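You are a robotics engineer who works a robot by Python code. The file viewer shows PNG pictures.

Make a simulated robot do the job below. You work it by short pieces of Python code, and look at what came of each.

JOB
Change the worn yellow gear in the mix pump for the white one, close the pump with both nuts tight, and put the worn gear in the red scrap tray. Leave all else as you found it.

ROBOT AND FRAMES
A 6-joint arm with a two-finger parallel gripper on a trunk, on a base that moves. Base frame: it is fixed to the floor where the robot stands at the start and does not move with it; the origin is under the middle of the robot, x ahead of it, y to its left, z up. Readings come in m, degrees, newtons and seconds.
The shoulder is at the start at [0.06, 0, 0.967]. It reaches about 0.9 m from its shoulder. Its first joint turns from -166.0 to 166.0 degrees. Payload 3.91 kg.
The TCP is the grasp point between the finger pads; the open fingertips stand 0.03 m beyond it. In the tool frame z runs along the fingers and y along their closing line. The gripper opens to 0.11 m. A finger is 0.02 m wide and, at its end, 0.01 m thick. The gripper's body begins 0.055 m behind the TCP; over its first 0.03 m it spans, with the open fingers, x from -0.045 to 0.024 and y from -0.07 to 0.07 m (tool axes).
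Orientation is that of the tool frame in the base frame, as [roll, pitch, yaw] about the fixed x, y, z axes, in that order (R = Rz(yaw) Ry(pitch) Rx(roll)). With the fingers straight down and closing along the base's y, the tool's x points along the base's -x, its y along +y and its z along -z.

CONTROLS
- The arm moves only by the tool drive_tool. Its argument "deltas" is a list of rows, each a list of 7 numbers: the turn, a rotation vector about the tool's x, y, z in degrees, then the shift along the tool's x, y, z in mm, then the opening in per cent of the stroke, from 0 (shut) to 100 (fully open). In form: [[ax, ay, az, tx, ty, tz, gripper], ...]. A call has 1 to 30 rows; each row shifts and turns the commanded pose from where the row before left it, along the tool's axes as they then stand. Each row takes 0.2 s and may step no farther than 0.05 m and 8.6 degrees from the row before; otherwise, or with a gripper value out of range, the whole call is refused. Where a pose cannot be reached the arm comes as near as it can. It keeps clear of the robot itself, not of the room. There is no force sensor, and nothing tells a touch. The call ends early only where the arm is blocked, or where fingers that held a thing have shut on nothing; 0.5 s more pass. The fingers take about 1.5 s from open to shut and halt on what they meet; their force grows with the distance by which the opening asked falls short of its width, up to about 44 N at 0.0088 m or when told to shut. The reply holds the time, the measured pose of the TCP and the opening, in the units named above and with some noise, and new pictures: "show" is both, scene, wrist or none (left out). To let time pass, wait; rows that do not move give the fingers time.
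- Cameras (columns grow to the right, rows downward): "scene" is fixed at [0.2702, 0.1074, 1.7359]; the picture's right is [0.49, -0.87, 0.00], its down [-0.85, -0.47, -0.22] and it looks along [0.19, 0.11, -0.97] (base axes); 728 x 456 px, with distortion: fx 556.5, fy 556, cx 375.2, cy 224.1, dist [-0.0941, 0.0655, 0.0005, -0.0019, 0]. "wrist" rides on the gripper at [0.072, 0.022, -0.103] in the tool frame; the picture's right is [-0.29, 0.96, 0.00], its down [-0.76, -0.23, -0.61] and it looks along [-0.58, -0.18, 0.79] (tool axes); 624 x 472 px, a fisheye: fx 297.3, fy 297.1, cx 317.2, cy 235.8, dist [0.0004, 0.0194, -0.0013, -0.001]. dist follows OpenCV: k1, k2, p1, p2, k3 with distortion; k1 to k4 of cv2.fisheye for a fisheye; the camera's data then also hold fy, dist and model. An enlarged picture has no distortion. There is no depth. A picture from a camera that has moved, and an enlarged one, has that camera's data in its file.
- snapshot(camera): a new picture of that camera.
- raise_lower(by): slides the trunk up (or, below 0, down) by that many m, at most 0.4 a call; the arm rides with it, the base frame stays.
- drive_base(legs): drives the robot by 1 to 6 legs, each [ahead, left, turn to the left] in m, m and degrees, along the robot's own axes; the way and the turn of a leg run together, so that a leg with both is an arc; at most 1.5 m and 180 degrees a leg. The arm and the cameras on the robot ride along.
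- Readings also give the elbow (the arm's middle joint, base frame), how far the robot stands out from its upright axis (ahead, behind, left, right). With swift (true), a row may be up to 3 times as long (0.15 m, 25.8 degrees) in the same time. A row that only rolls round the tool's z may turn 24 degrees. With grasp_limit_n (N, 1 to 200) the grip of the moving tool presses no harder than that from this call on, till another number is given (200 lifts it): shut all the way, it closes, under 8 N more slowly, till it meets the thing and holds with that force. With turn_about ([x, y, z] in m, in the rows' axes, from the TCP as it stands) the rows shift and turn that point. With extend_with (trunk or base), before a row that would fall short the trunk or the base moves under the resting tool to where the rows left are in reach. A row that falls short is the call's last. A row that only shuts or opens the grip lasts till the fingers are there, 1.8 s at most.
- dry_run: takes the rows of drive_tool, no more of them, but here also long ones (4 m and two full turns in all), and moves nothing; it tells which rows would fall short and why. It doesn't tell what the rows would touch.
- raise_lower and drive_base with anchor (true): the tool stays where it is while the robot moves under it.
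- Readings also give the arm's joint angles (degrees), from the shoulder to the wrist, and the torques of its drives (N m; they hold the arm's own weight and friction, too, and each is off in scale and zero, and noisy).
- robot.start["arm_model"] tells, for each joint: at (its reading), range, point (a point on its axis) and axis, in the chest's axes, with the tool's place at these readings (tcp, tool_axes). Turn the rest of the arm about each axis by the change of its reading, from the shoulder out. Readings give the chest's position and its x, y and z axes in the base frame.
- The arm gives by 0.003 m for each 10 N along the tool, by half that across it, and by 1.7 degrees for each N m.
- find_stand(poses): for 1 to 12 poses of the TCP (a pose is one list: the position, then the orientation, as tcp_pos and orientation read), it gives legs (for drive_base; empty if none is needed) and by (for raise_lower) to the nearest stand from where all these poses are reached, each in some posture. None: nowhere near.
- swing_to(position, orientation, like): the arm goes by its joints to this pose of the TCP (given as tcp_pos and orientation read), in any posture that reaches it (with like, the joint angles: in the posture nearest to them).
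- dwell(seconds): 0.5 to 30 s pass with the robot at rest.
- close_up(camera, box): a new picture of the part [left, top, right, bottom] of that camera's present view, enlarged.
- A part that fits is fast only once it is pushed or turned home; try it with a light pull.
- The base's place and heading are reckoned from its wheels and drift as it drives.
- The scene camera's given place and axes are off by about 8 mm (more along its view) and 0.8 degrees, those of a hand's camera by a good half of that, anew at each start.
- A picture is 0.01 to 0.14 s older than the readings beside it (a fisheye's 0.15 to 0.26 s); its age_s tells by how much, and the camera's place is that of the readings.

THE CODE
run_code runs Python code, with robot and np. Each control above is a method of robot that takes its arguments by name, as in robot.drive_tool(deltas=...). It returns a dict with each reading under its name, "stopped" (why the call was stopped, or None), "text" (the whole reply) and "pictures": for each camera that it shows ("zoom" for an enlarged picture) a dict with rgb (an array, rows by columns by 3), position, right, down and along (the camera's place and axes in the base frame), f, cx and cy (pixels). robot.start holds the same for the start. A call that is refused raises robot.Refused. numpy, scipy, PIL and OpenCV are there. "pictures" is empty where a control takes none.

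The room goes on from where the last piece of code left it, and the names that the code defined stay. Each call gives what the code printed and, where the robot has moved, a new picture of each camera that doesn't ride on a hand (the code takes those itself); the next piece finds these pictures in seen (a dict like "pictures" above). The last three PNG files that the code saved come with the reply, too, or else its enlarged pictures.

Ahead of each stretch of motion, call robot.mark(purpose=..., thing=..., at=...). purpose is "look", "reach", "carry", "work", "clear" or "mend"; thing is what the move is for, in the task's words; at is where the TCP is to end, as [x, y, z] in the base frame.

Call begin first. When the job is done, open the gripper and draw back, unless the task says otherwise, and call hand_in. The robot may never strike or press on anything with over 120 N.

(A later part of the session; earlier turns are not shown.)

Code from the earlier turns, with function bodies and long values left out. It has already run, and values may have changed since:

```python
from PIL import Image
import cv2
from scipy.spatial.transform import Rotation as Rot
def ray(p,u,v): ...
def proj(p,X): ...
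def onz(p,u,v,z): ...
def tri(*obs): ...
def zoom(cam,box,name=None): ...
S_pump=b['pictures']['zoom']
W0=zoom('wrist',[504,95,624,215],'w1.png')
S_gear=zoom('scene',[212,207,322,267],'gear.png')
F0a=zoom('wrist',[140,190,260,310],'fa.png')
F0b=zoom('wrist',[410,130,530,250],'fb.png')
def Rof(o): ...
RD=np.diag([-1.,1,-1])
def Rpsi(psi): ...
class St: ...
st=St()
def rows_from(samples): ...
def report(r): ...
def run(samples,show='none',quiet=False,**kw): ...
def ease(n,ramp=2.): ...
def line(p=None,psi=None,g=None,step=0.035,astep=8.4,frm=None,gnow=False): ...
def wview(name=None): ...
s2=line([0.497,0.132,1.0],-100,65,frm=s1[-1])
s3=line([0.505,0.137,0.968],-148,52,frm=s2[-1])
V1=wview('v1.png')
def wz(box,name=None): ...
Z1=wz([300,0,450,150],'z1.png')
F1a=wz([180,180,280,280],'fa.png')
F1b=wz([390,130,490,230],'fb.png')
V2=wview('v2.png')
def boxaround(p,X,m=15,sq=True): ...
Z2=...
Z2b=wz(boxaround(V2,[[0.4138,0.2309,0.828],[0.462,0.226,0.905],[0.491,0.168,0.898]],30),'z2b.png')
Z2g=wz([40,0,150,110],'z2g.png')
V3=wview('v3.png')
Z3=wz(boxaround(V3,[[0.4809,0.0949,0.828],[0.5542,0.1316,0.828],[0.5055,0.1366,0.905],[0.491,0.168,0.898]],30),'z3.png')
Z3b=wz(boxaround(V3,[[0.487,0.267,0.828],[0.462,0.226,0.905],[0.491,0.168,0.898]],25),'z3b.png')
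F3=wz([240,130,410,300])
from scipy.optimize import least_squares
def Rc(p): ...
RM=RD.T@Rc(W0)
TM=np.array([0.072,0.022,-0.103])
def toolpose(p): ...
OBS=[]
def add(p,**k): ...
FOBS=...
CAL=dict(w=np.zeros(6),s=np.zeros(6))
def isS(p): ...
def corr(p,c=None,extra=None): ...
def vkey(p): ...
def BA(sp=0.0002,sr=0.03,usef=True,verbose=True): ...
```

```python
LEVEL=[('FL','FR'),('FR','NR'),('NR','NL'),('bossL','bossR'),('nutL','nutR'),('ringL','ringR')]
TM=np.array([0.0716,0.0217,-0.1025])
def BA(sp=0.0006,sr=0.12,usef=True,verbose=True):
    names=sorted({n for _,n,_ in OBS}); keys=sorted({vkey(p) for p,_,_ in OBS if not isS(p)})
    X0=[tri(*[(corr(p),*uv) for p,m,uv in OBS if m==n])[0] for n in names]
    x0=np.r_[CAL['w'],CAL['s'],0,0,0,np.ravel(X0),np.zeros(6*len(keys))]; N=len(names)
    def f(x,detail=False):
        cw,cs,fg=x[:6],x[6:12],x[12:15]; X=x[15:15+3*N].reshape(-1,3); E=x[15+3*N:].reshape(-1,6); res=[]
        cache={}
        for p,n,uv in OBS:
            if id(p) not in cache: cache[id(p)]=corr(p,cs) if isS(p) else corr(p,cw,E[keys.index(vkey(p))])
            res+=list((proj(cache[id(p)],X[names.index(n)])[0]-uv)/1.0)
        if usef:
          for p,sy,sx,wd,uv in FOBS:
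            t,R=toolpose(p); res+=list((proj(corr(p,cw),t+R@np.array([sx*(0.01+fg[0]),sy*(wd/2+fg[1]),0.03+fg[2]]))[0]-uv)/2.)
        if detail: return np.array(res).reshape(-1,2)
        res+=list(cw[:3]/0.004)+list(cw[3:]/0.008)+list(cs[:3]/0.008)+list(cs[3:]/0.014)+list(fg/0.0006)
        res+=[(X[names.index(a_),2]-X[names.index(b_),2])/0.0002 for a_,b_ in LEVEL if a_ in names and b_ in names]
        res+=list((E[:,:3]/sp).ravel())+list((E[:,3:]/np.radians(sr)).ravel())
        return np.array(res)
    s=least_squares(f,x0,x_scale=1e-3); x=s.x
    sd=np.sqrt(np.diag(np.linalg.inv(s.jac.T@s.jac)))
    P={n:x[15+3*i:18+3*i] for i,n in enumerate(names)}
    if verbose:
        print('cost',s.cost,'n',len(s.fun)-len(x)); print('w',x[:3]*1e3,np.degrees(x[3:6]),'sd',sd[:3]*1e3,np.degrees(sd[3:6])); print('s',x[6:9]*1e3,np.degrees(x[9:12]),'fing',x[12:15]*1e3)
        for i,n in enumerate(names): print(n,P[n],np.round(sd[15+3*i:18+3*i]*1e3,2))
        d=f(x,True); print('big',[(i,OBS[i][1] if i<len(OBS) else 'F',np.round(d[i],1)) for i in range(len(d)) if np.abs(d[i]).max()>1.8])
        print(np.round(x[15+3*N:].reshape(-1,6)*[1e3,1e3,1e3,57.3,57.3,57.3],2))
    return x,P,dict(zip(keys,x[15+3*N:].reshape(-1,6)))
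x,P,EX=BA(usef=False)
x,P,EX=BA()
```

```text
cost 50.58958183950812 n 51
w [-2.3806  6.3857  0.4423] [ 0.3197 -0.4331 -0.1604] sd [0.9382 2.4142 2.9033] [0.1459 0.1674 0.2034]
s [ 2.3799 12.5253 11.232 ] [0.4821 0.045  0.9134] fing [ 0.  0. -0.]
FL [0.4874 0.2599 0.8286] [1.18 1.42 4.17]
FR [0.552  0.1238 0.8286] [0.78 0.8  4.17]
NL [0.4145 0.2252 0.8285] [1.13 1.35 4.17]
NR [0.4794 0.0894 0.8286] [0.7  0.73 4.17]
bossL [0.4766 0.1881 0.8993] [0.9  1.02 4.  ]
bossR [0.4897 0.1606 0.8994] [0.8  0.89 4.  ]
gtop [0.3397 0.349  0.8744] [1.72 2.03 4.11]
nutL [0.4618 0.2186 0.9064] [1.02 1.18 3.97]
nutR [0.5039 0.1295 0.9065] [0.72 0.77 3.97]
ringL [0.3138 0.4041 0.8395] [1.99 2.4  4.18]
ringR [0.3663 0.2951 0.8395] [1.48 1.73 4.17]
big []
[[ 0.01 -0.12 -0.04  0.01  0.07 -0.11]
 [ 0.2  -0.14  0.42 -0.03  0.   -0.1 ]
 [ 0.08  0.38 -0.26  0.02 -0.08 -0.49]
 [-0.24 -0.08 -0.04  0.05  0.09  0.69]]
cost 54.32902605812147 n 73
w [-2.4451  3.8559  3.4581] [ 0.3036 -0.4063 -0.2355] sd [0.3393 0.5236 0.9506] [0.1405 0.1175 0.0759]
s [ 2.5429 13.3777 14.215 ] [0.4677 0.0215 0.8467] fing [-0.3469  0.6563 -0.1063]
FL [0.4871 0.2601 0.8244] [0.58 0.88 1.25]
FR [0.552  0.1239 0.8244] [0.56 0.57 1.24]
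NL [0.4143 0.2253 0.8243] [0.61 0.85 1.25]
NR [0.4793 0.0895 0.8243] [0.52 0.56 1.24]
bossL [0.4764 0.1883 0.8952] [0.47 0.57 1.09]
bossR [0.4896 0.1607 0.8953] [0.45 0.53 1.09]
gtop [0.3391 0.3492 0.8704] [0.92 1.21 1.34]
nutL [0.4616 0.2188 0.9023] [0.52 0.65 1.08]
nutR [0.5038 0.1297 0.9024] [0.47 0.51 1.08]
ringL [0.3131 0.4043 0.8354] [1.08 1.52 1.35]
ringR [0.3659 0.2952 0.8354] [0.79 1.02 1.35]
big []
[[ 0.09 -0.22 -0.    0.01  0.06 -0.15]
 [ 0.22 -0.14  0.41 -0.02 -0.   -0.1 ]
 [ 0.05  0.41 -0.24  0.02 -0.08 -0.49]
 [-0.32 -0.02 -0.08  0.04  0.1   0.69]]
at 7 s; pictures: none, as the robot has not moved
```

```python
bx=boxaround(V3,[[0.4809,0.0949,0.828],[0.5542,0.1316,0.828],[0.5055,0.1366,0.905],[0.491,0.168,0.898]],30)
Z3r=wz(bx,'z3r.png')
for q in (V3,Z3,Z3b,F3,Z3r,V2,Z2,Z2b,Z2g): print({k:q[k] for k in ('position','right','down','f','cx','cy','age_s')})
```

```text
{'position': array([0.5761, 0.1554, 1.0717]), 'right': array([ 0.2613, -0.9653,  0.0014]), 'down': array([-0.7684, -0.2072,  0.6056]), 'f': 297.3, 'cx': 317.2, 'cy': 235.8, 'age_s': 0.195}
{'position': array([0.5761, 0.1554, 1.0717]), 'right': array([ 0.2613, -0.9653,  0.0014]), 'down': array([-0.7684, -0.2072,  0.6056]), 'f': 971.3, 'cx': 345.4, 'cy': 741.4, 'age_s': 0.195}
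{'position': array([0.5761, 0.1554, 1.0717]), 'right': array([ 0.2613, -0.9653,  0.0014]), 'down': array([-0.7684, -0.2072,  0.6056]), 'f': 994.1, 'cx': 722.0, 'cy': 634.0, 'age_s': 0.195}
{'position': array([0.5761, 0.1554, 1.0717]), 'right': array([ 0.2613, -0.9653,  0.0014]), 'down': array([-0.7684, -0.2072,  0.6056]), 'f': 1015.0, 'cx': 281.5, 'cy': 391.8, 'age_s': 0.195}
{'position': array([0.5761, 0.1554, 1.0717]), 'right': array([ 0.2613, -0.9653,  0.0014]), 'down': array([-0.7684, -0.2072,  0.6056]), 'f': 971.3, 'cx': 345.4, 'cy': 741.4, 'age_s': 0.195}
{'position': array([0.5305, 0.1988, 1.1023]), 'right': array([ 0.8911, -0.4539,  0.0023]), 'down': array([-0.3608, -0.7052,  0.6102]), 'f': 297.3, 'cx': 317.2, 'cy': 235.8, 'age_s': 0.195}
{'position': array([0.5305, 0.1988, 1.1023]), 'right': array([ 0.8911, -0.4539,  0.0023]), 'down': array([-0.3608, -0.7052,  0.6102]), 'f': 834.3, 'cx': 336.4, 'cy': 702.1, 'age_s': 0.195}
{'position': array([0.5305, 0.1988, 1.1023]), 'right': array([ 0.8911, -0.4539,  0.0023]), 'down': array([-0.3608, -0.7052,  0.6102]), 'f': 730.5, 'cx': 591.5, 'cy': 811.8, 'age_s': 0.195}
{'position': array([0.5305, 0.1988, 1.1023]), 'right': array([ 0.8911, -0.4539,  0.0023]), 'down': array([-0.3608, -0.7052,  0.6102]), 'f': 381.1, 'cx': 817.1, 'cy': 817.1, 'age_s': 0.195}
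at 7 s; pictures: z3r.png
```

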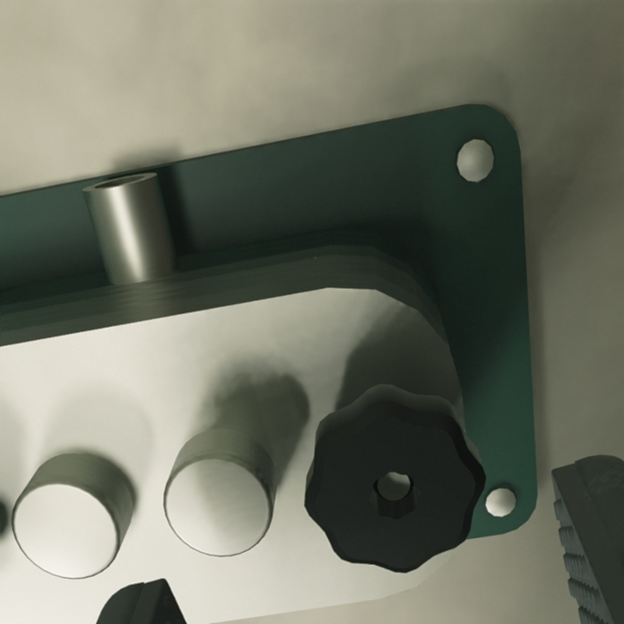

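```python
def settle(s=0.5):
    r=robot.dwell(seconds=s); st.last=r; report(r); return r
bx2=boxaround(V3,[[0.487,0.267,0.828],[0.462,0.226,0.905],[0.491,0.168,0.898]],25)
settle()
Z4=wz(bx,'z4.png'); Z4b=wz(bx2,'z4b.png'); V4=wview('v4.png')
print({k:Z4[k] for k in ('position','right','down','f','cx','cy','age_s')})
```

```text
t 7.7 tcp [0.5038, 0.1371, 0.9696] err mm [-1.2  0.1  1.6] rot err [-0.15 -0.33  0.1 ] w 0.0573 j [-17.1, 29.0, 0.0, 77.8, -0.1, 73.1, 164.9] tq [-0.12, -14.63, -0.19, -6.82, -0.06, 0.03, -0.05] 
{'position': array([0.5759, 0.1556, 1.0719]), 'right': array([ 0.2635, -0.9647,  0.0015]), 'down': array([-0.7681, -0.2089,  0.6053]), 'f': 971.3, 'cx': 345.4, 'cy': 741.4, 'age_s': 0.203}
at 8 s; pictures: scene, z4.png, z4b.png, v4.png
```

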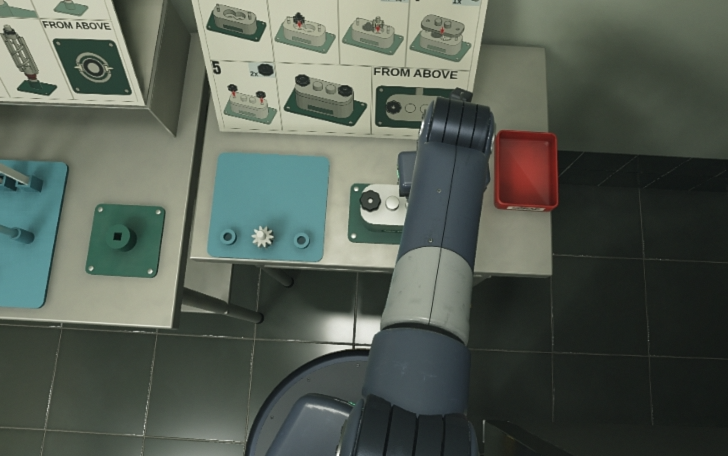

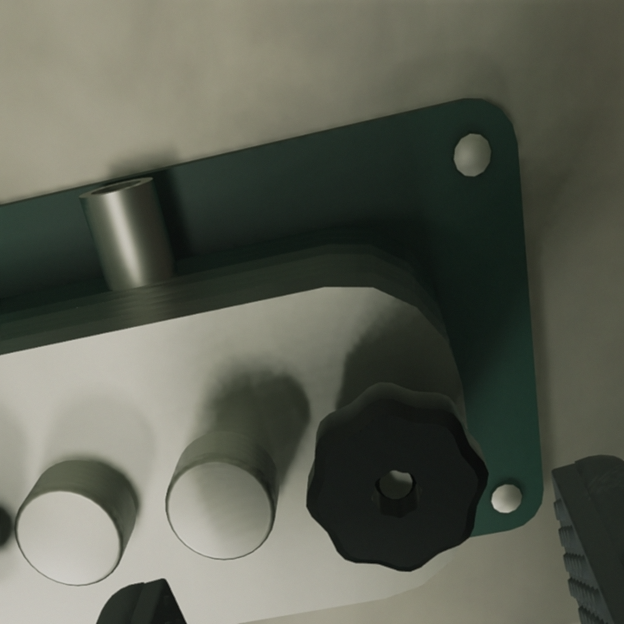

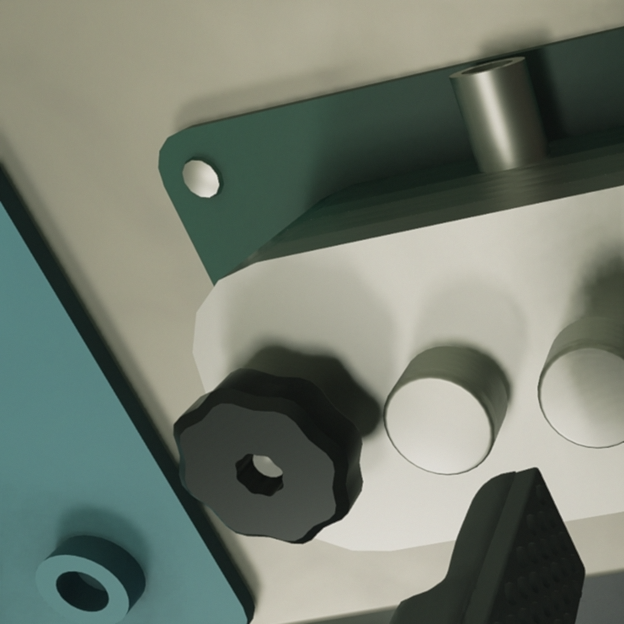

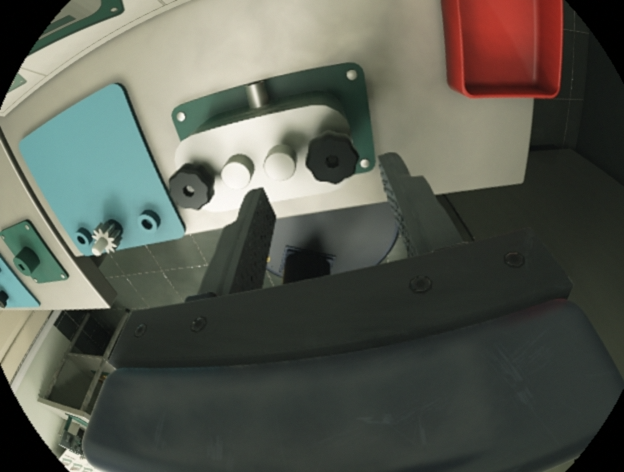

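```python
OBS[:]=[o for o in OBS if o[0] is not Z3 and o[0] is not Z3b]
add(Z4,FR=(472,155),NR=(506,498),bossL=(69,537),bossR=(220,510),nutR=(397,495))
add(Z4b,FL=(201,178),bossL=(439,426),nutL=(259,474),ringR=(82,591))
x,P,EX=BA()
CAL['w']=x[:6].copy();CAL['s']=x[6:12].copy()
Z4g=wz([65,185,175,295],'z4g.png')
def topview(p,c,half,res=0.0001,gain=1.0,name=None,extra=None):
    # picture as seen from above on plane z=c[2]; image right = +x, image up = +y
    q=corr(p,extra=extra); n=int(2*half/res); g=(np.arange(n)-n/2+.5)*res
    XX,YY=np.meshgrid(c[0]+g,c[1]-g); uv=proj(q,np.c_[XX.ravel(),YY.ravel(),np.full(n*n,c[2])]).reshape(n,n,2).astype(np.float32)
    im=cv2.remap(p['rgb'],uv[...,0],uv[...,1],cv2.INTER_CUBIC)
    im=(255*(im/255.)**(1/gain)).astype(np.uint8)
    if name: Image.fromarray(im).save(name)
    return im
Z4n=wz([290,120,374,204])
def ann(im,rs,res=0.0001,spokes=()):
    im=im.copy(); n=im.shape[0]; c=(n//2,n//2)
    for r_ in rs: cv2.circle(im,c,int(round(r_/res)),(255,0,0),1)
    cv2.drawMarker(im,c,(255,0,0),cv2.MARKER_CROSS,12)
    for a_ in spokes: cv2.line(im,c,(int(c[0]+n*np.cos(np.radians(a_))),int(c[1]-n*np.sin(np.radians(a_)))),(0,255,255),1)
    return im
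ims=[ann(topview(Z4n,P['nutR'],0.021,gain=2),[0.004,0.0165]),ann(topview(S_pump,P['nutR'],0.021,gain=2),[0.004,0.0165]),ann(topview(S_pump,P['nutL'],0.021,gain=2),[0.004,0.0165])]
Image.fromarray(np.hstack(ims)).save('tv.png')
Image.fromarray((255*(W0['rgb'][250:560,230:624]/255.)**0.55).astype(np.uint8)).resize((1182,930),Image.BICUBIC).save('w0z.png')
```

```text
cost 17.77159506796115 n 73
w [-2.7034  3.1765  3.1773] [ 0.0271 -0.3203 -0.1696] sd [0.3395 0.5223 0.9509] [0.14   0.1175 0.0758]
s [ 1.9617 10.1741 17.2402] [0.2515 0.1213 0.2188] fing [-0.3162  0.6992 -0.1233]
FL [0.486 0.259 0.826] [0.58 0.87 1.24]
FR [0.5523 0.1244 0.826 ] [0.55 0.57 1.23]
NL [0.4142 0.2238 0.8259] [0.61 0.84 1.24]
NR [0.4803 0.0891 0.8259] [0.52 0.56 1.23]
bossL [0.4764 0.1878 0.8966] [0.47 0.57 1.08]
bossR [0.4898 0.1605 0.8967] [0.45 0.53 1.08]
gtop [0.3382 0.3464 0.8715] [0.92 1.19 1.34]
nutL [0.4612 0.2181 0.9037] [0.52 0.64 1.08]
nutR [0.5044 0.1299 0.9037] [0.47 0.51 1.07]
ringL [0.3118 0.4005 0.8371] [1.08 1.49 1.34]
ringR [0.365  0.2924 0.8371] [0.79 1.01 1.34]
big []
[[ 0.14 -0.22  0.08 -0.01  0.02 -0.07]
 [ 0.18 -0.06  0.41 -0.04 -0.04 -0.03]
 [-0.09  0.48  0.    0.08  0.01  0.04]
 [-0.21 -0.18 -0.39 -0.04  0.02 -0.01]]
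at 8 s; pictures: z4g.png, tv.png, w0z.png
```

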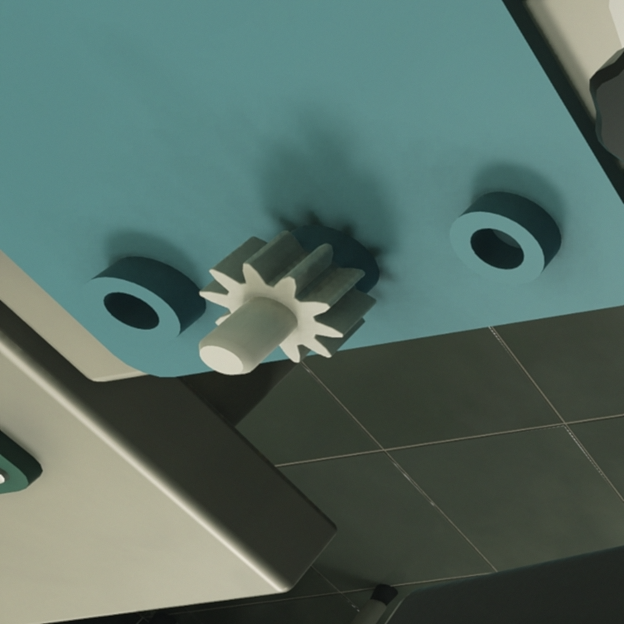

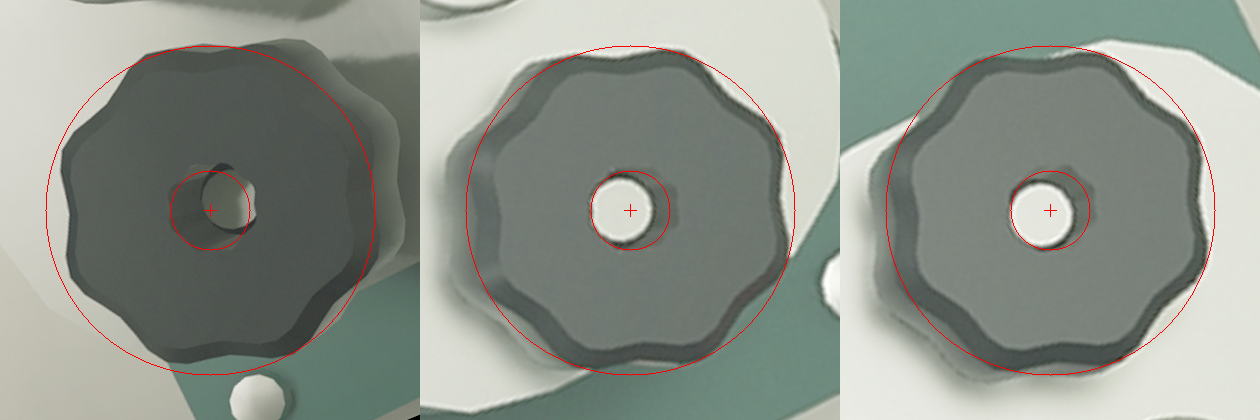

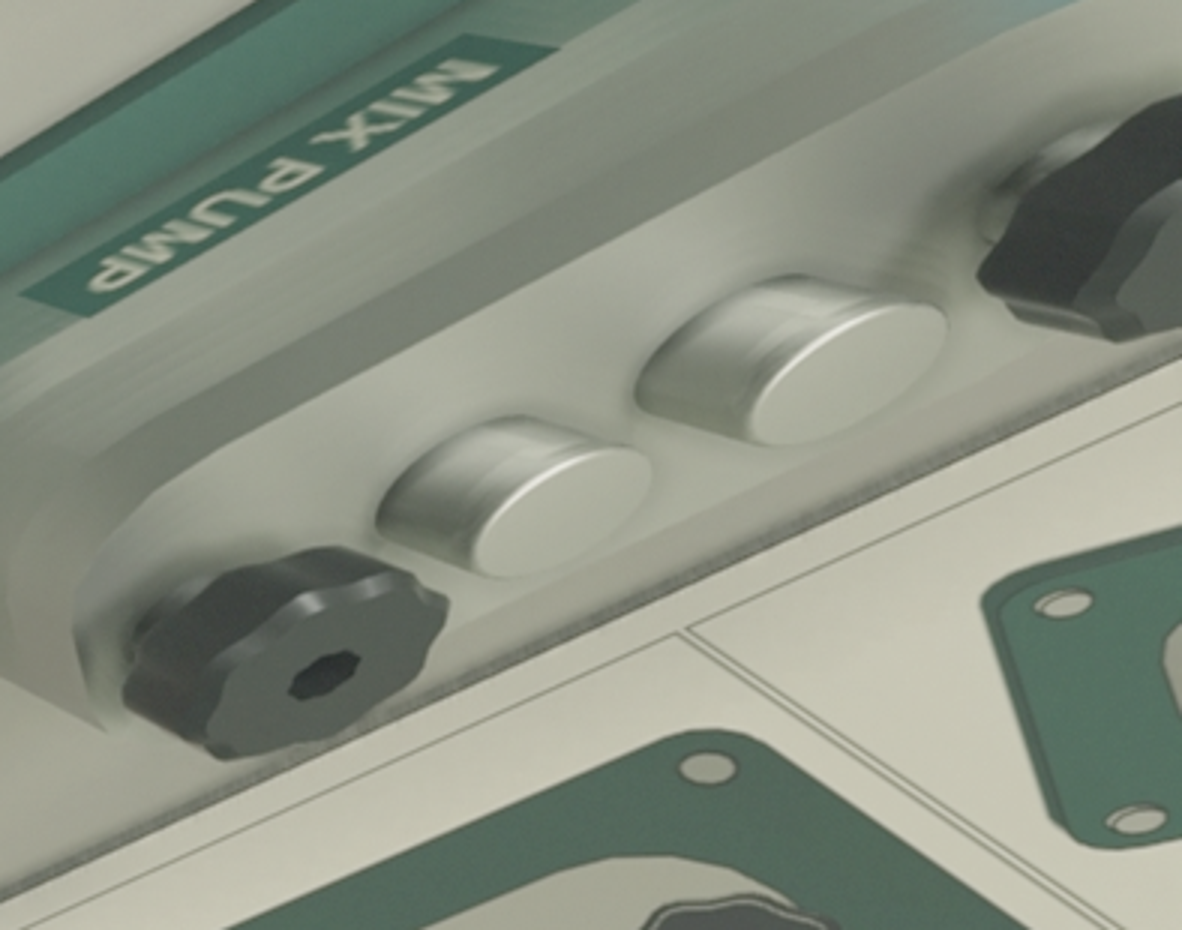

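```python
add(Z4g,ringL=(131,311),ringR=(497,249),gtop=(221,360))
x,P,EX=BA(); CAL['w']=x[:6].copy();CAL['s']=x[6:12].copy()
def actual(p,extra=None):
    t,R=toolpose(p)
    if extra is not None:
        Q=Rot.from_rotvec(extra[3:]).as_matrix(); t=p['position']+extra[:3]+Q@(t-p['position']); R=Q@R
    return t,R
t,R=actual(Z4,EX[vkey(Z4)]); OFF=st.p-t; print('act',t,'OFF',OFF)
def hold(n=2,frm=None):
    return [frm if frm else (st.p.copy(),st.psi,st.g)]*n
def go(p=None,psi=None,g=None,rest=2,**k):
    s=line(None if p is None else np.array(p)+OFF,psi,g,**k); return run(s+[s[-1]]*rest)
NUTR=np.array([0.5046,0.1299,0.9037])
robot.mark(purpose='reach',thing='right nut of the mix pump',at=[0.5046,0.1299,0.9282])
go([0.5046,0.1299,0.9282],-132.5,40,step=0.012)
Z5=wz([250,130,420,300],'z5.png'); V5=wview('v5.png')
print(actual(Z5)[0])
def overlay(p,pts,name,extra=None,gain=1.6,lines=()):
    im=(255*(p['rgb']/255.)**(1/gain)).astype(np.uint8).copy(); q=corr(p,extra=extra)
    for L in lines:
        uv=proj(q,np.array(L)); cv2.polylines(im,[np.round(uv*16).astype(np.int32)],False,(255,60,0),1,cv2.LINE_AA,4)
    if len(pts):
      for u,v in proj(q,np.array(pts)): cv2.drawMarker(im,(int(round(u)),int(round(v))),(255,0,0),cv2.MARKER_CROSS,9)
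    if name: Image.fromarray(im).save(name)
    return im
def circ(c,r_,R=np.eye(3)):
    a_=np.linspace(0,2*np.pi,60); return np.array(c)+(R@np.stack([r_*np.cos(a_),r_*np.sin(a_),0*a_])).T
t,R=actual(Z5)
overlay(Z5,[P['nutR'],P['bossR'],P['NR'],t+R@[0,0,t[2]-0.9037]],'z5.png',lines=[circ(P['bossR'],0.0102),circ(P['nutR'],0.0147)]);
```

```text
cost 18.903939548355222 n 79
w [-2.6445  3.1779  3.153 ] [ 0.0268 -0.3402 -0.1762] sd [0.3345 0.5175 0.945 ] [0.1362 0.1158 0.0755]
s [ 2.0419  9.8517 17.2358] [0.2303 0.1142 0.226 ] fing [-0.315   0.7081 -0.1226]
FL [0.486  0.2591 0.826 ] [0.58 0.86 1.23]
FR [0.5522 0.1244 0.826 ] [0.55 0.57 1.22]
NL [0.4142 0.2238 0.8259] [0.61 0.84 1.24]
NR [0.4803 0.0891 0.8259] [0.51 0.56 1.22]
bossL [0.4764 0.1878 0.8966] [0.47 0.57 1.08]
bossR [0.4898 0.1605 0.8967] [0.45 0.53 1.08]
gtop [0.3382 0.3464 0.8718] [0.91 1.18 1.25]
nutL [0.4612 0.2181 0.9037] [0.52 0.64 1.07]
nutR [0.5044 0.1299 0.9037] [0.47 0.51 1.07]
ringL [0.3117 0.4005 0.8371] [1.07 1.48 1.33]
ringR [0.3649 0.2925 0.8371] [0.78 1.   1.32]
big []
[[ 0.14 -0.21  0.1  -0.    0.02 -0.07]
 [ 0.19 -0.06  0.4  -0.03 -0.04 -0.02]
 [-0.07  0.53  0.05  0.07  0.01  0.05]
 [-0.23 -0.24 -0.44 -0.02  0.02 -0.02]]
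act [0.5037 0.1355 0.9688] OFF [ 0.0013  0.0015 -0.0008]
t 9.4 tcp [0.5048, 0.1318, 0.9293] err mm [-1.1  0.4  1.9] rot err [-0.36  0.2   0.1 ] w 0.043 j [-16.4, 31.8, 0.0, 81.0, -0.2, 67.3, 148.9] tq [0.13, -14.76, -0.23, -6.36, -0.17, 0.02, 0.02] 
[0.5062 0.1305 0.928 ]
at 9 s; pictures: scene, v5.png, z5.png
```

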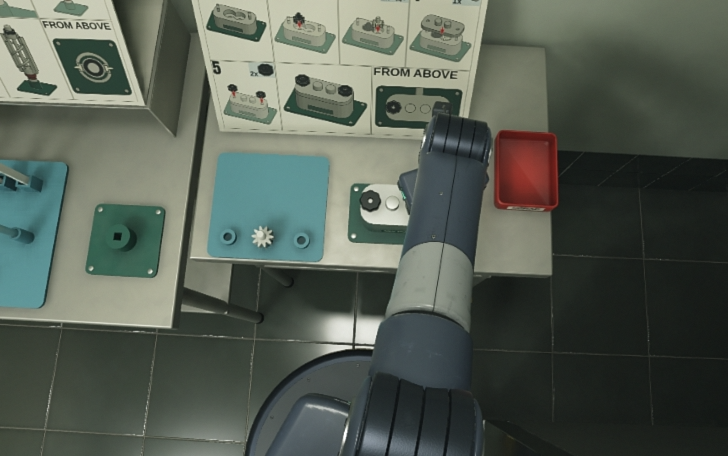

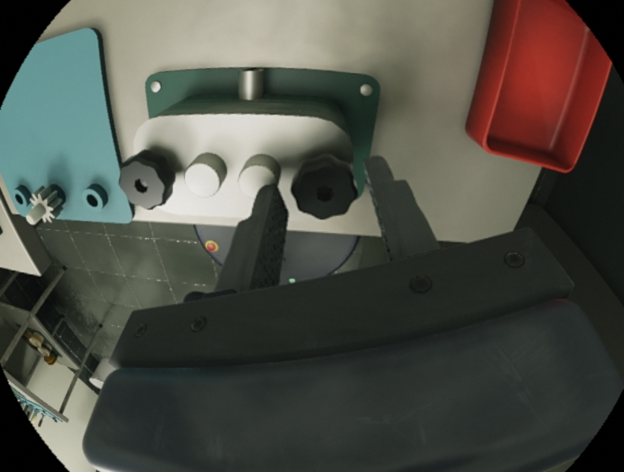

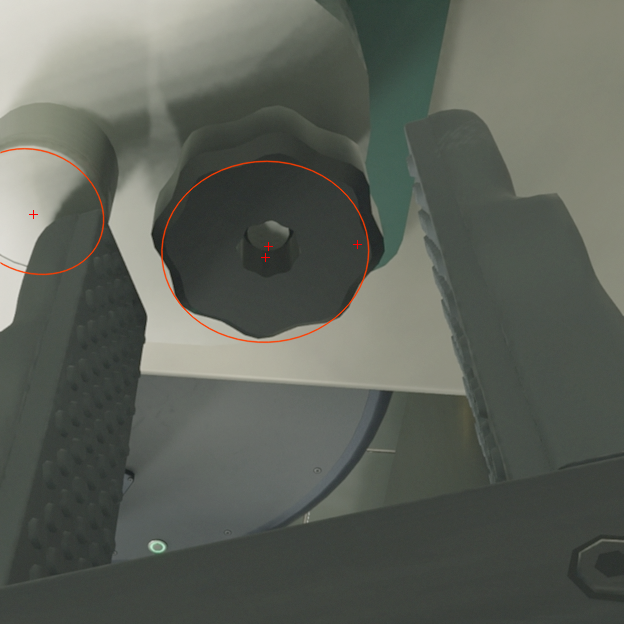

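```python
def blob(p,X,r=0.0035):
    # centroid of bright screw head near projected X
    q=corr(p); uv=proj(q,X)[0]; rr=np.ptp(proj(q,circ(X,r)),axis=0).max()/2
    m=int(rr*2.0); u0,v0=int(uv[0]),int(uv[1]); im=p['rgb'].astype(float)
    sub=im[max(v0-m,0):v0+m,max(u0-m,0):u0+m]
    sc=sub[...,0]/(sub[...,1]+3)
    mask=(cv2.GaussianBlur(sc,(0,0),1)>0.76).astype(np.uint8)
    n,lab,stt,cen=cv2.connectedComponentsWithStats(mask)
    best=min(range(1,n),key=lambda i:np.linalg.norm(cen[i]+[max(u0-m,0),max(v0-m,0)]-uv)+(1e3 if stt[i,4]<rr*rr*0.5 else 0))
    return cen[best]+[max(u0-m,0),max(v0-m,0)]
def spot(V,X,m=40):
    return wz(boxaround(corr(V),[X],m))
Z5a=wz([110,70,290,250],'a.png'); Z5b=wz([280,70,440,230],'b.png'); Z5c=wz([10,145,120,255],'c.png')
print(blob(Z5a,P['FL']),blob(Z5b,P['FR']))
for p,n,uv in OBS:
    if n in('FL','FR','NL','NR'):
        try: print(n,uv,blob(p,P[n]))
        except Exception as e: print(n,'fail')
```

```text
[205.7789 120.2543] [317.1019 121.4101]
NL (500, 168) [499.6469 167.452 ]
NR (127, 391) [126.4859 390.3898]
FR (162, 484) [160.4733 482.8933]
NR (145, 543) [144.4627 542.7761]
FR (528, 282) [527.4095 281.1702]
FL (358, 75) [356.9766  74.7633]
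FL (144, 120) [143.344  119.5171]
FR (595, 140) [594.8824 140.2815]
NL (130, 355) [129.8093 354.786 ]
NR (590, 377) [590.3141 376.1372]
FR (472, 155) [471.6662 154.721 ]
NR (506, 498) [505.7665 498.419 ]
FL (201, 178) [200.4834 178.5801]
at 9 s; pictures: a.png, b.png, c.png
```

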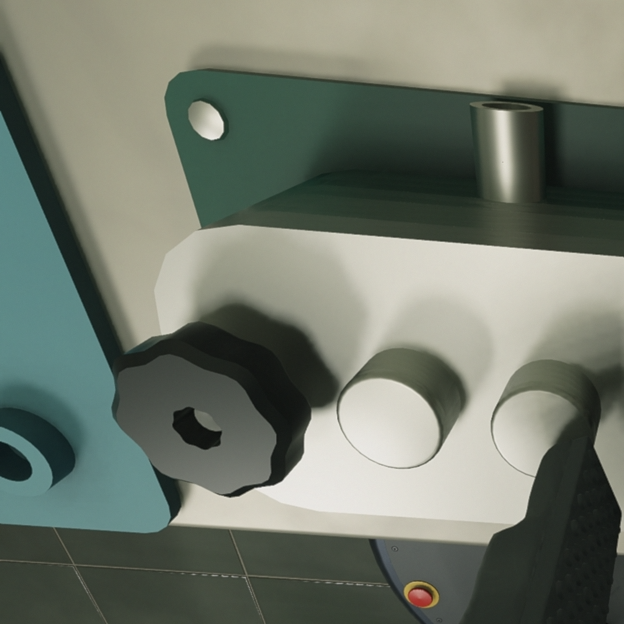

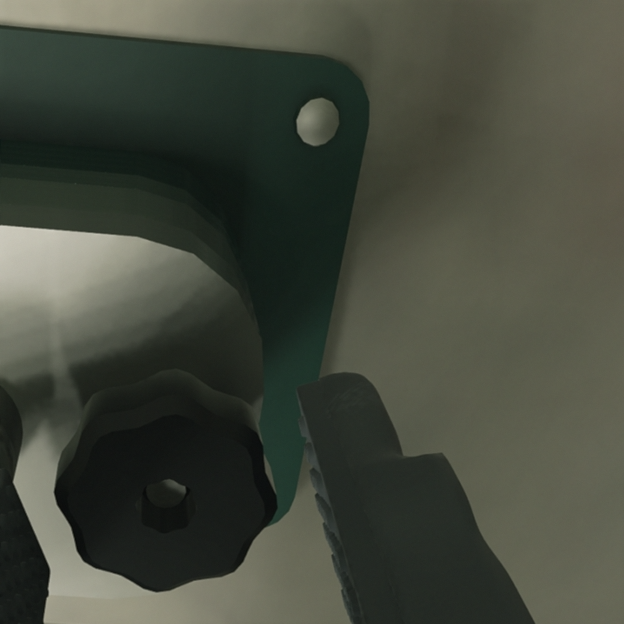

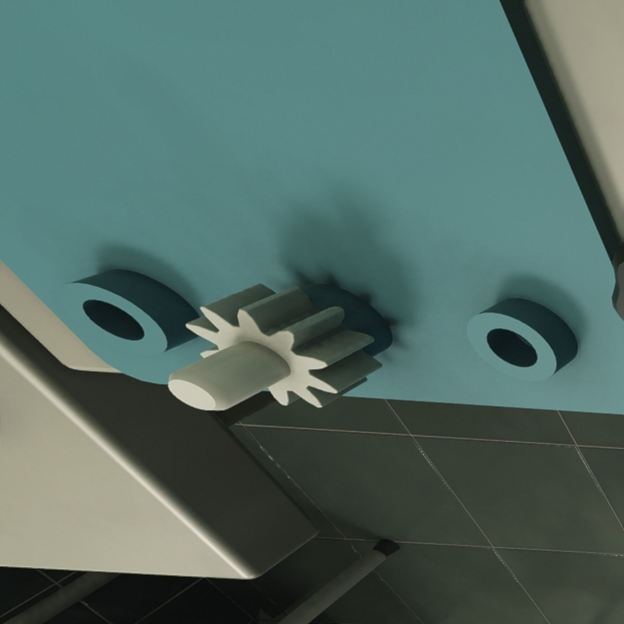

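```python
add(Z5a,FL=(206.2,120.6),bossL=(389,422),nutL=(197,428))
add(Z5b,FR=(317.5,121.8),nutR=(165,506))
add(Z5c,ringL=(113,320),ringR=(512,347),gtop=(192,395))
W0['cmd']=(np.array([0.3522,-0.1845,1.0437]),0.)
def BA(sp=0.0007,sr=0.12,sc=0.0004,usef=True,verbose=True):
    names=sorted({n for _,n,_ in OBS}); pv={vkey(p):p for p,_,_ in OBS if not isS(p)}; keys=list(pv)
    X0=[P[n] if n in P else tri(*[(corr(p),*uv) for p,m,uv in OBS if m==n])[0] for n in names]
    x0=np.r_[CAL['w'],CAL['s'],0,0,0,0,0,0,np.ravel(X0),np.zeros(6*len(keys))]; N=len(names)
    grp={}
    for p,n,uv in OBS: grp.setdefault(id(p),[p,[],[]]); grp[id(p)][1].append(names.index(n)); grp[id(p)][2].append(uv)
    def f(x,detail=False):
        cw,cs,fg,off=x[:6],x[6:12],x[12:15],x[15:18]; X=x[18:18+3*N].reshape(-1,3); E=x[18+3*N:].reshape(-1,6); res=[]
        for p,ii,uv in grp.values():
            q=corr(p,cs) if isS(p) else corr(p,cw,E[keys.index(vkey(p))])
            res+=list((proj(q,X[ii])-np.array(uv)).ravel()/0.8)
        if usef:
          for p,sy,sx,wd,uv in FOBS:
            t,R=toolpose(p); res+=list((proj(corr(p,cw),t+R@np.array([sx*(0.01+fg[0]),sy*(wd/2+fg[1]),0.03+fg[2]]))[0]-uv)/2.)
        if detail: return np.array(res).reshape(-1,2)
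        res+=list(cw[:3]/0.004)+list(cw[3:]/0.008)+list(cs[:3]/0.012)+list(cs[3:]/0.014)+list(fg/0.0006)+list(off/0.002)
        res+=[(X[names.index(a_),2]-X[names.index(b_),2])/0.0001 for a_,b_ in LEVEL if a_ in names and b_ in names]
        res+=list((E[:,:3]/sp).ravel())+list((E[:,3:]/np.radians(sr)).ravel())
        for k,e in zip(keys,E):
            if pv[k].get('free',True): res+=list((actual(pv[k],e)[0]+off-pv[k]['cmd'][0])/sc)
        return np.array(res)
    s=least_squares(f,x0,x_scale=1e-3); x=s.x
    sd=np.sqrt(np.diag(np.linalg.inv(s.jac.T@s.jac)))
    Pn={n:x[18+3*i:21+3*i] for i,n in enumerate(names)}; E=x[18+3*N:].reshape(-1,6)
    if verbose:
        print('cost',s.cost,'n',len(s.fun)-len(x)); print('w',x[:3]*1e3,np.degrees(x[3:6]),'sd',sd[:3]*1e3,np.degrees(sd[3:6])); print('s',x[6:9]*1e3,np.degrees(x[9:12]),'fing',x[12:15]*1e3,'off',x[15:18]*1e3)
        for i,n in enumerate(names): print(n,Pn[n],np.round(sd[18+3*i:21+3*i]*1e3,2))
        d=f(x,True); nm=[names[i] for g_ in grp.values() for i in g_[1]]; print('big',[(i,nm[i] if i<len(OBS) else 'F',np.round(d[i],1)) for i in range(len(d)) if np.abs(d[i]).max()>2])
        for k,e in zip(keys,E):
            t,R=actual(pv[k],e); print(np.round(e*[1e3,1e3,1e3,57.3,57.3,57.3],2),'act',t,'cmd-act',np.round((pv[k]['cmd'][0]-t)*1e3,2),'rot',np.round(Rot.from_matrix(R@Rpsi(pv[k]['cmd'][1]).T).as_rotvec(degrees=True),2))
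    return x,Pn,dict(zip(keys,E))
x,P,EX=BA(); CAL['w']=x[:6].copy();CAL['s']=x[6:12].copy()
```

```text
cost 32.156313530342196 n 110
w [-2.5596  3.3779  2.8084] [ 0.0946 -0.368  -0.1748] sd [0.2746 0.4732 0.8518] [0.1122 0.0943 0.0706]
s [ 2.6775 10.3874 16.4565] [0.2944 0.0626 0.2392] fing [-0.2935  0.8378 -0.0578] off [ 0.539   0.5463 -0.2683]
FL [0.4864 0.2596 0.8257] [0.52 0.66 0.96]
FR [0.5528 0.1247 0.8257] [0.47 0.45 0.96]
NL [0.4145 0.2243 0.8256] [0.53 0.66 0.97]
NR [0.4807 0.0894 0.8256] [0.46 0.46 0.96]
bossL [0.4768 0.1882 0.8965] [0.43 0.46 0.89]
bossR [0.4902 0.1608 0.8965] [0.42 0.43 0.89]
gtop [0.3385 0.3469 0.8717] [0.76 0.92 1.  ]
nutL [0.4616 0.2185 0.9035] [0.47 0.51 0.89]
nutR [0.5049 0.1302 0.9035] [0.41 0.41 0.89]
ringL [0.312  0.4013 0.8368] [0.89 1.15 1.04]
ringR [0.3653 0.293  0.8368] [0.67 0.78 1.04]
big []
[ 0.18 -0.28  0.44 -0.03  0.01 -0.11] act [ 0.3517 -0.1851  1.0438] cmd-act [ 0.47  0.58 -0.14] rot [-0.03  0.01 -0.11]
[ 0.53 -0.19  0.56 -0.01 -0.06 -0.02] act [0.4644 0.0996 1.0303] cmd-act [ 0.64  0.39 -0.31] rot [-0.12 -0.02  0.25]
[ 0.01  0.58 -0.09  0.07 -0.06  0.06] act [0.4968 0.1323 0.9999] cmd-act [ 0.22 -0.33  0.11] rot [-0.19 -0.08 -0.06]
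[ 0.12  0.02 -0.82 -0.03  0.05 -0.02] act [0.504  0.1358 0.9685] cmd-act [ 0.98  1.24 -0.49] rot [-0.08 -0.1   0.14]
[-0.76 -0.04 -0.06  0.02  0.   -0.01] act [0.5055 0.1305 0.9279] cmd-act [ 0.41  0.87 -0.52] rot [-0.24  0.18  0.18]
at 9 s; pictures: none, as the robot has not moved
```

```python
OFF=np.array([0.0005,0.0006,-0.0004])
NUTR=np.array([0.5049,0.1302,0.9035])
def grip(g,**kw): return run([(st.p.copy(),st.psi,g)],**kw)
robot.mark(purpose='work',thing='right nut: unscrew',at=[0.5049,0.1302,0.928])
run([(np.array([0.5049,0.1302,0.9278])+OFF,st.psi,36)],quiet=True)
grip(0)
Z6=wz([250,130,420,300]); 
s=line(psi=st.psi+45); run(s+[s[-1]]*2)
Z7=wz([250,130,420,300]); 
def pair(name,*ps,gain=1.6): Image.fromarray(np.hstack([(255*(p['rgb']/255.)**(1/gain)).astype(np.uint8) if isinstance(p,dict) else p for p in ps])).save(name)
pair('a.png',Z6,Z7)
```

```text
t 10.6 tcp [0.5045, 0.1316, 0.9294] err mm [-0.9  0.8  2. ] rot err [-0.13 -0.15  0.1 ] w 0.0291 j [-16.4, 31.5, 0.0, 81.4, -0.1, 66.8, 148.8] tq [0.42, -14.23, 0.16, -5.35, -0.18, 0.02, -0.01] 
t 12.5 tcp [0.5045, 0.1316, 0.9296] err mm [-0.9  0.8  2.2] rot err [-0.1 -0.1  0.1] w 0.0291 j [-16.3, 31.6, 0.0, 81.3, -0.1, 67.0, 103.7] tq [1.09, -13.81, 0.03, -6.07, -0.54, 0.1, -0.05]
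at 13 s; pictures: scene, a.png
```

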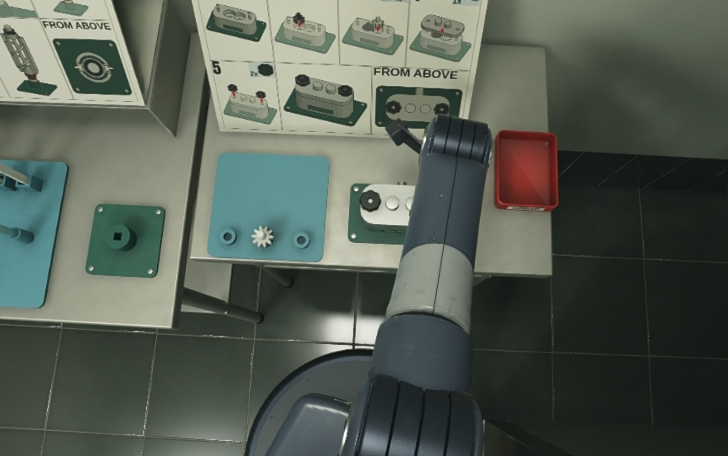

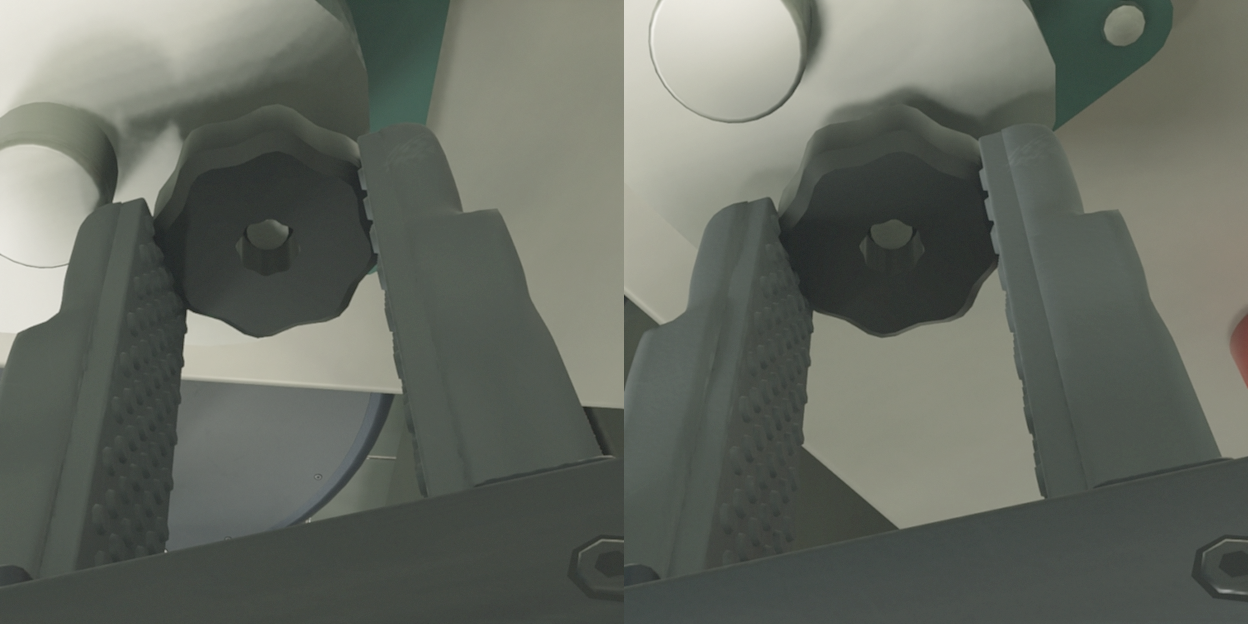

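```python
def roll(psi,dz=0.,amax=22.,g=None,frm=None):
    p0,s0,g0=frm if frm else (st.p,st.psi,st.g); p0=np.array(p0); g=g0 if g is None else g
    A=psi-s0; sg=np.sign(A); A=abs(A)
    if A<50: return line(p0+[0,0,dz],psi,g,frm=(p0,s0,g0),gnow=True)
    mid=A-2*(7+15); n=int(np.ceil(mid/amax)); steps=[7,15]+[mid/n]*n+[15,7]
    out=[];a_=s0
    for i,d in enumerate(steps):
        a_+=sg*d; out.append((p0+[0,0,dz*(1 if i==len(steps)-1 else 0.6)],a_,g))
    out[-1]=(out[-1][0],psi,g)
    return out
def rows_from(samples):
    p,psi=st.p.copy(),st.psi; rows=[]
    for q,ps,g in samples:
        R=Rpsi(psi); t=np.round(R.T@(np.array(q)-p)*1000,5)+0.
        rows.append([0,0,float(-(ps-psi)),*map(float,t),float(np.clip(g,0,100))]); p=np.array(q);psi=ps
    return rows
s=roll(47.5,0.0008); run(s+[s[-1]]*2)
Z8=wz([250,130,420,300]); V8=wview('v.png')
Z8a=wz([170,40,370,240]); Z8b=wz([330,0,560,230])
print(actual(Z6)[0],actual(Z7)[0],actual(Z8)[0])
pair('a.png',Z7,Z8); pair('b.png',Z8a,Z8b,gain=1.2)
```

```text
t 14.8 tcp [0.5067, 0.131, 0.929] err mm [1.3 0.2 0.8] rot err [0.28 0.15 0.1 ] w 0.0291 j [-16.2, 31.6, 0.0, 81.1, 0.3, 67.2, -31.6] tq [0.94, -13.88, -0.08, -5.91, -0.3, 0.09, -0.02] 
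[0.506  0.1306 0.9281] [0.5054 0.1317 0.9276] [0.5048 0.1298 0.9293]
at 15 s; pictures: scene, v.png, a.png, b.png
```

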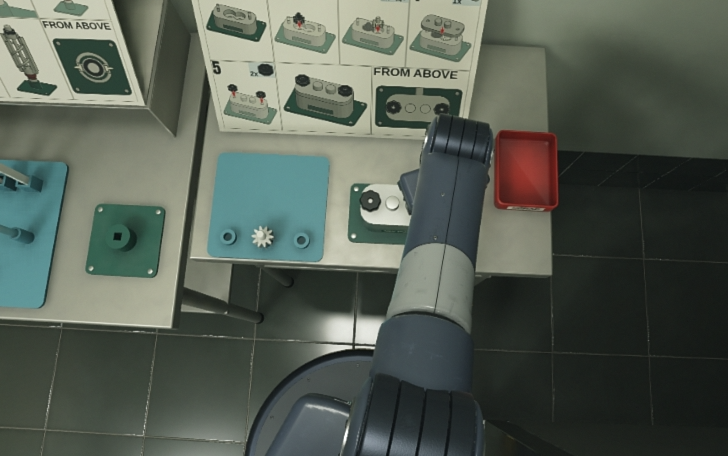

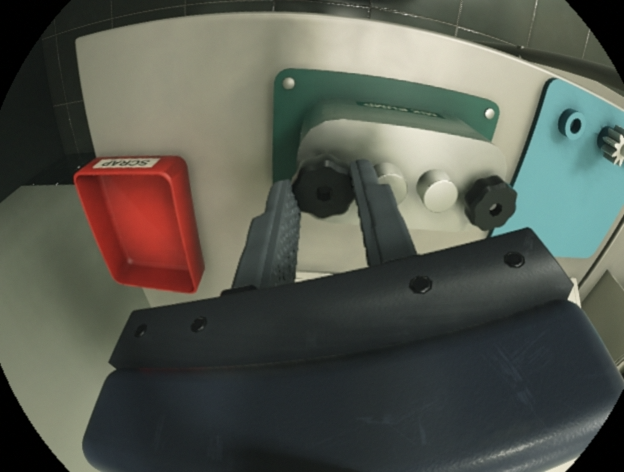

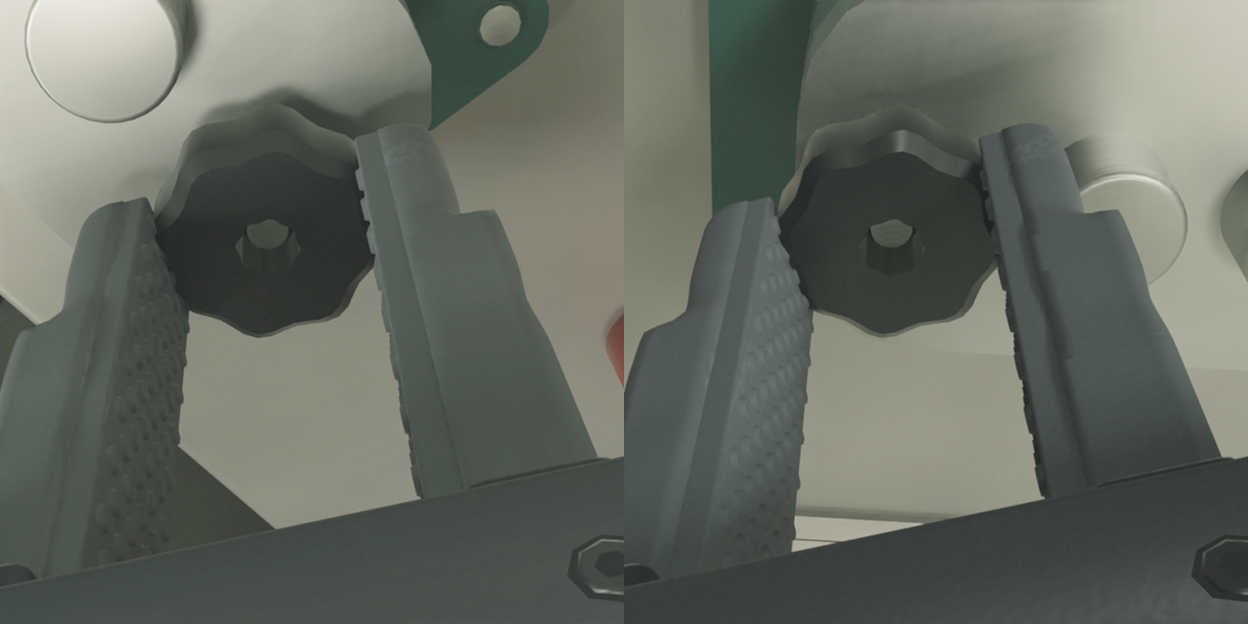

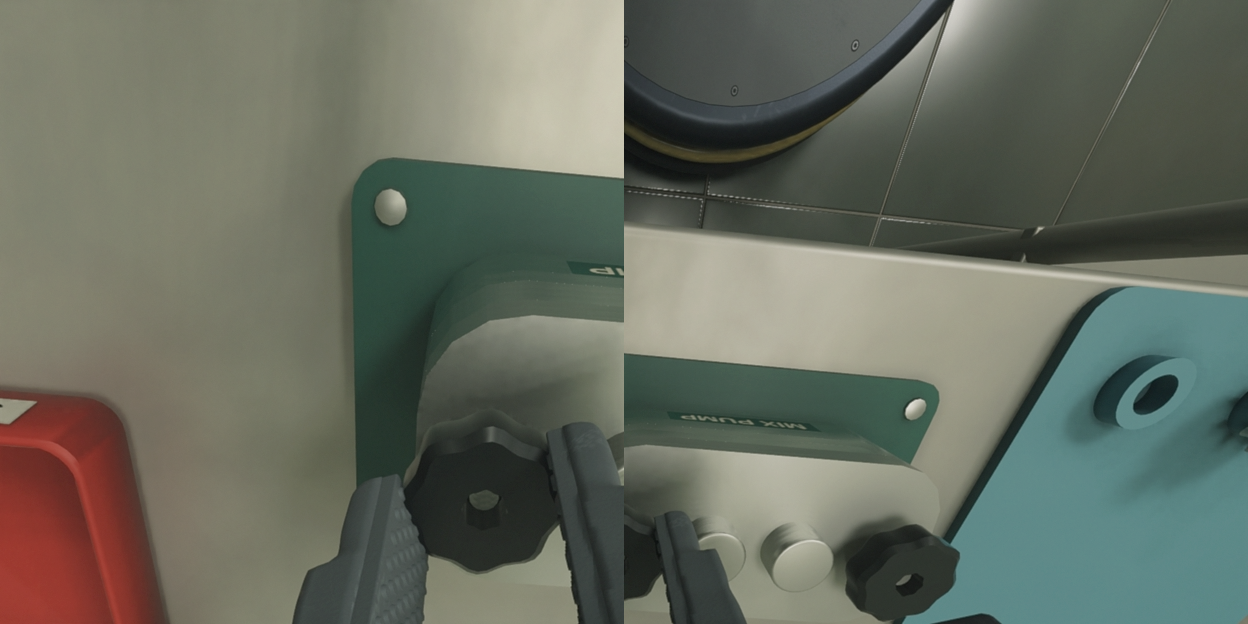

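```python
Z8c=wz([400,95,540,235],'c.png'); Z8d=wz([534,95,624,185],'d.png')
def crop(p,l,t,r_,b_,k=5,gain=2.2):
    return cv2.resize((255*(p['rgb'][t:b_,l:r_]/255.)**(1/gain)).astype(np.uint8),None,fx=k,fy=k,interpolation=cv2.INTER_CUBIC)
pair('a.png',*[crop(z,228,205,308,285) for z in (Z6,Z7,Z8)])
for z in (Z6,Z7,Z8): print(np.round(z['rgb'][212:258,264:272].mean((1,2))).astype(int))
```

```text
[21 21 21 21 21 21 21 29 39 38 36 35 32 31 31 30 30 29 29 29 30 30 29 29
 28 28 29 29 28 28 28 28 28 27 26 26 25 22 18 18 19 18 19 19 19 19]
[19 19 19 18 18 18 18 23 33 36 35 34 33 33 33 32 32 32 32 32 31 31 31 31
 31 31 31 31 31 31 32 31 30 30 28 28 25 20 18 18 18 18 18 18 18 18]
[22 21 22 21 21 21 21 28 40 45 44 43 42 40 38 38 40 41 40 39 38 37 39 40
 39 38 36 37 38 39 38 36 35 33 31 24 16 16 16 16 16 17 16 17 17 17]
at 15 s; pictures: c.png, d.png, a.png
```

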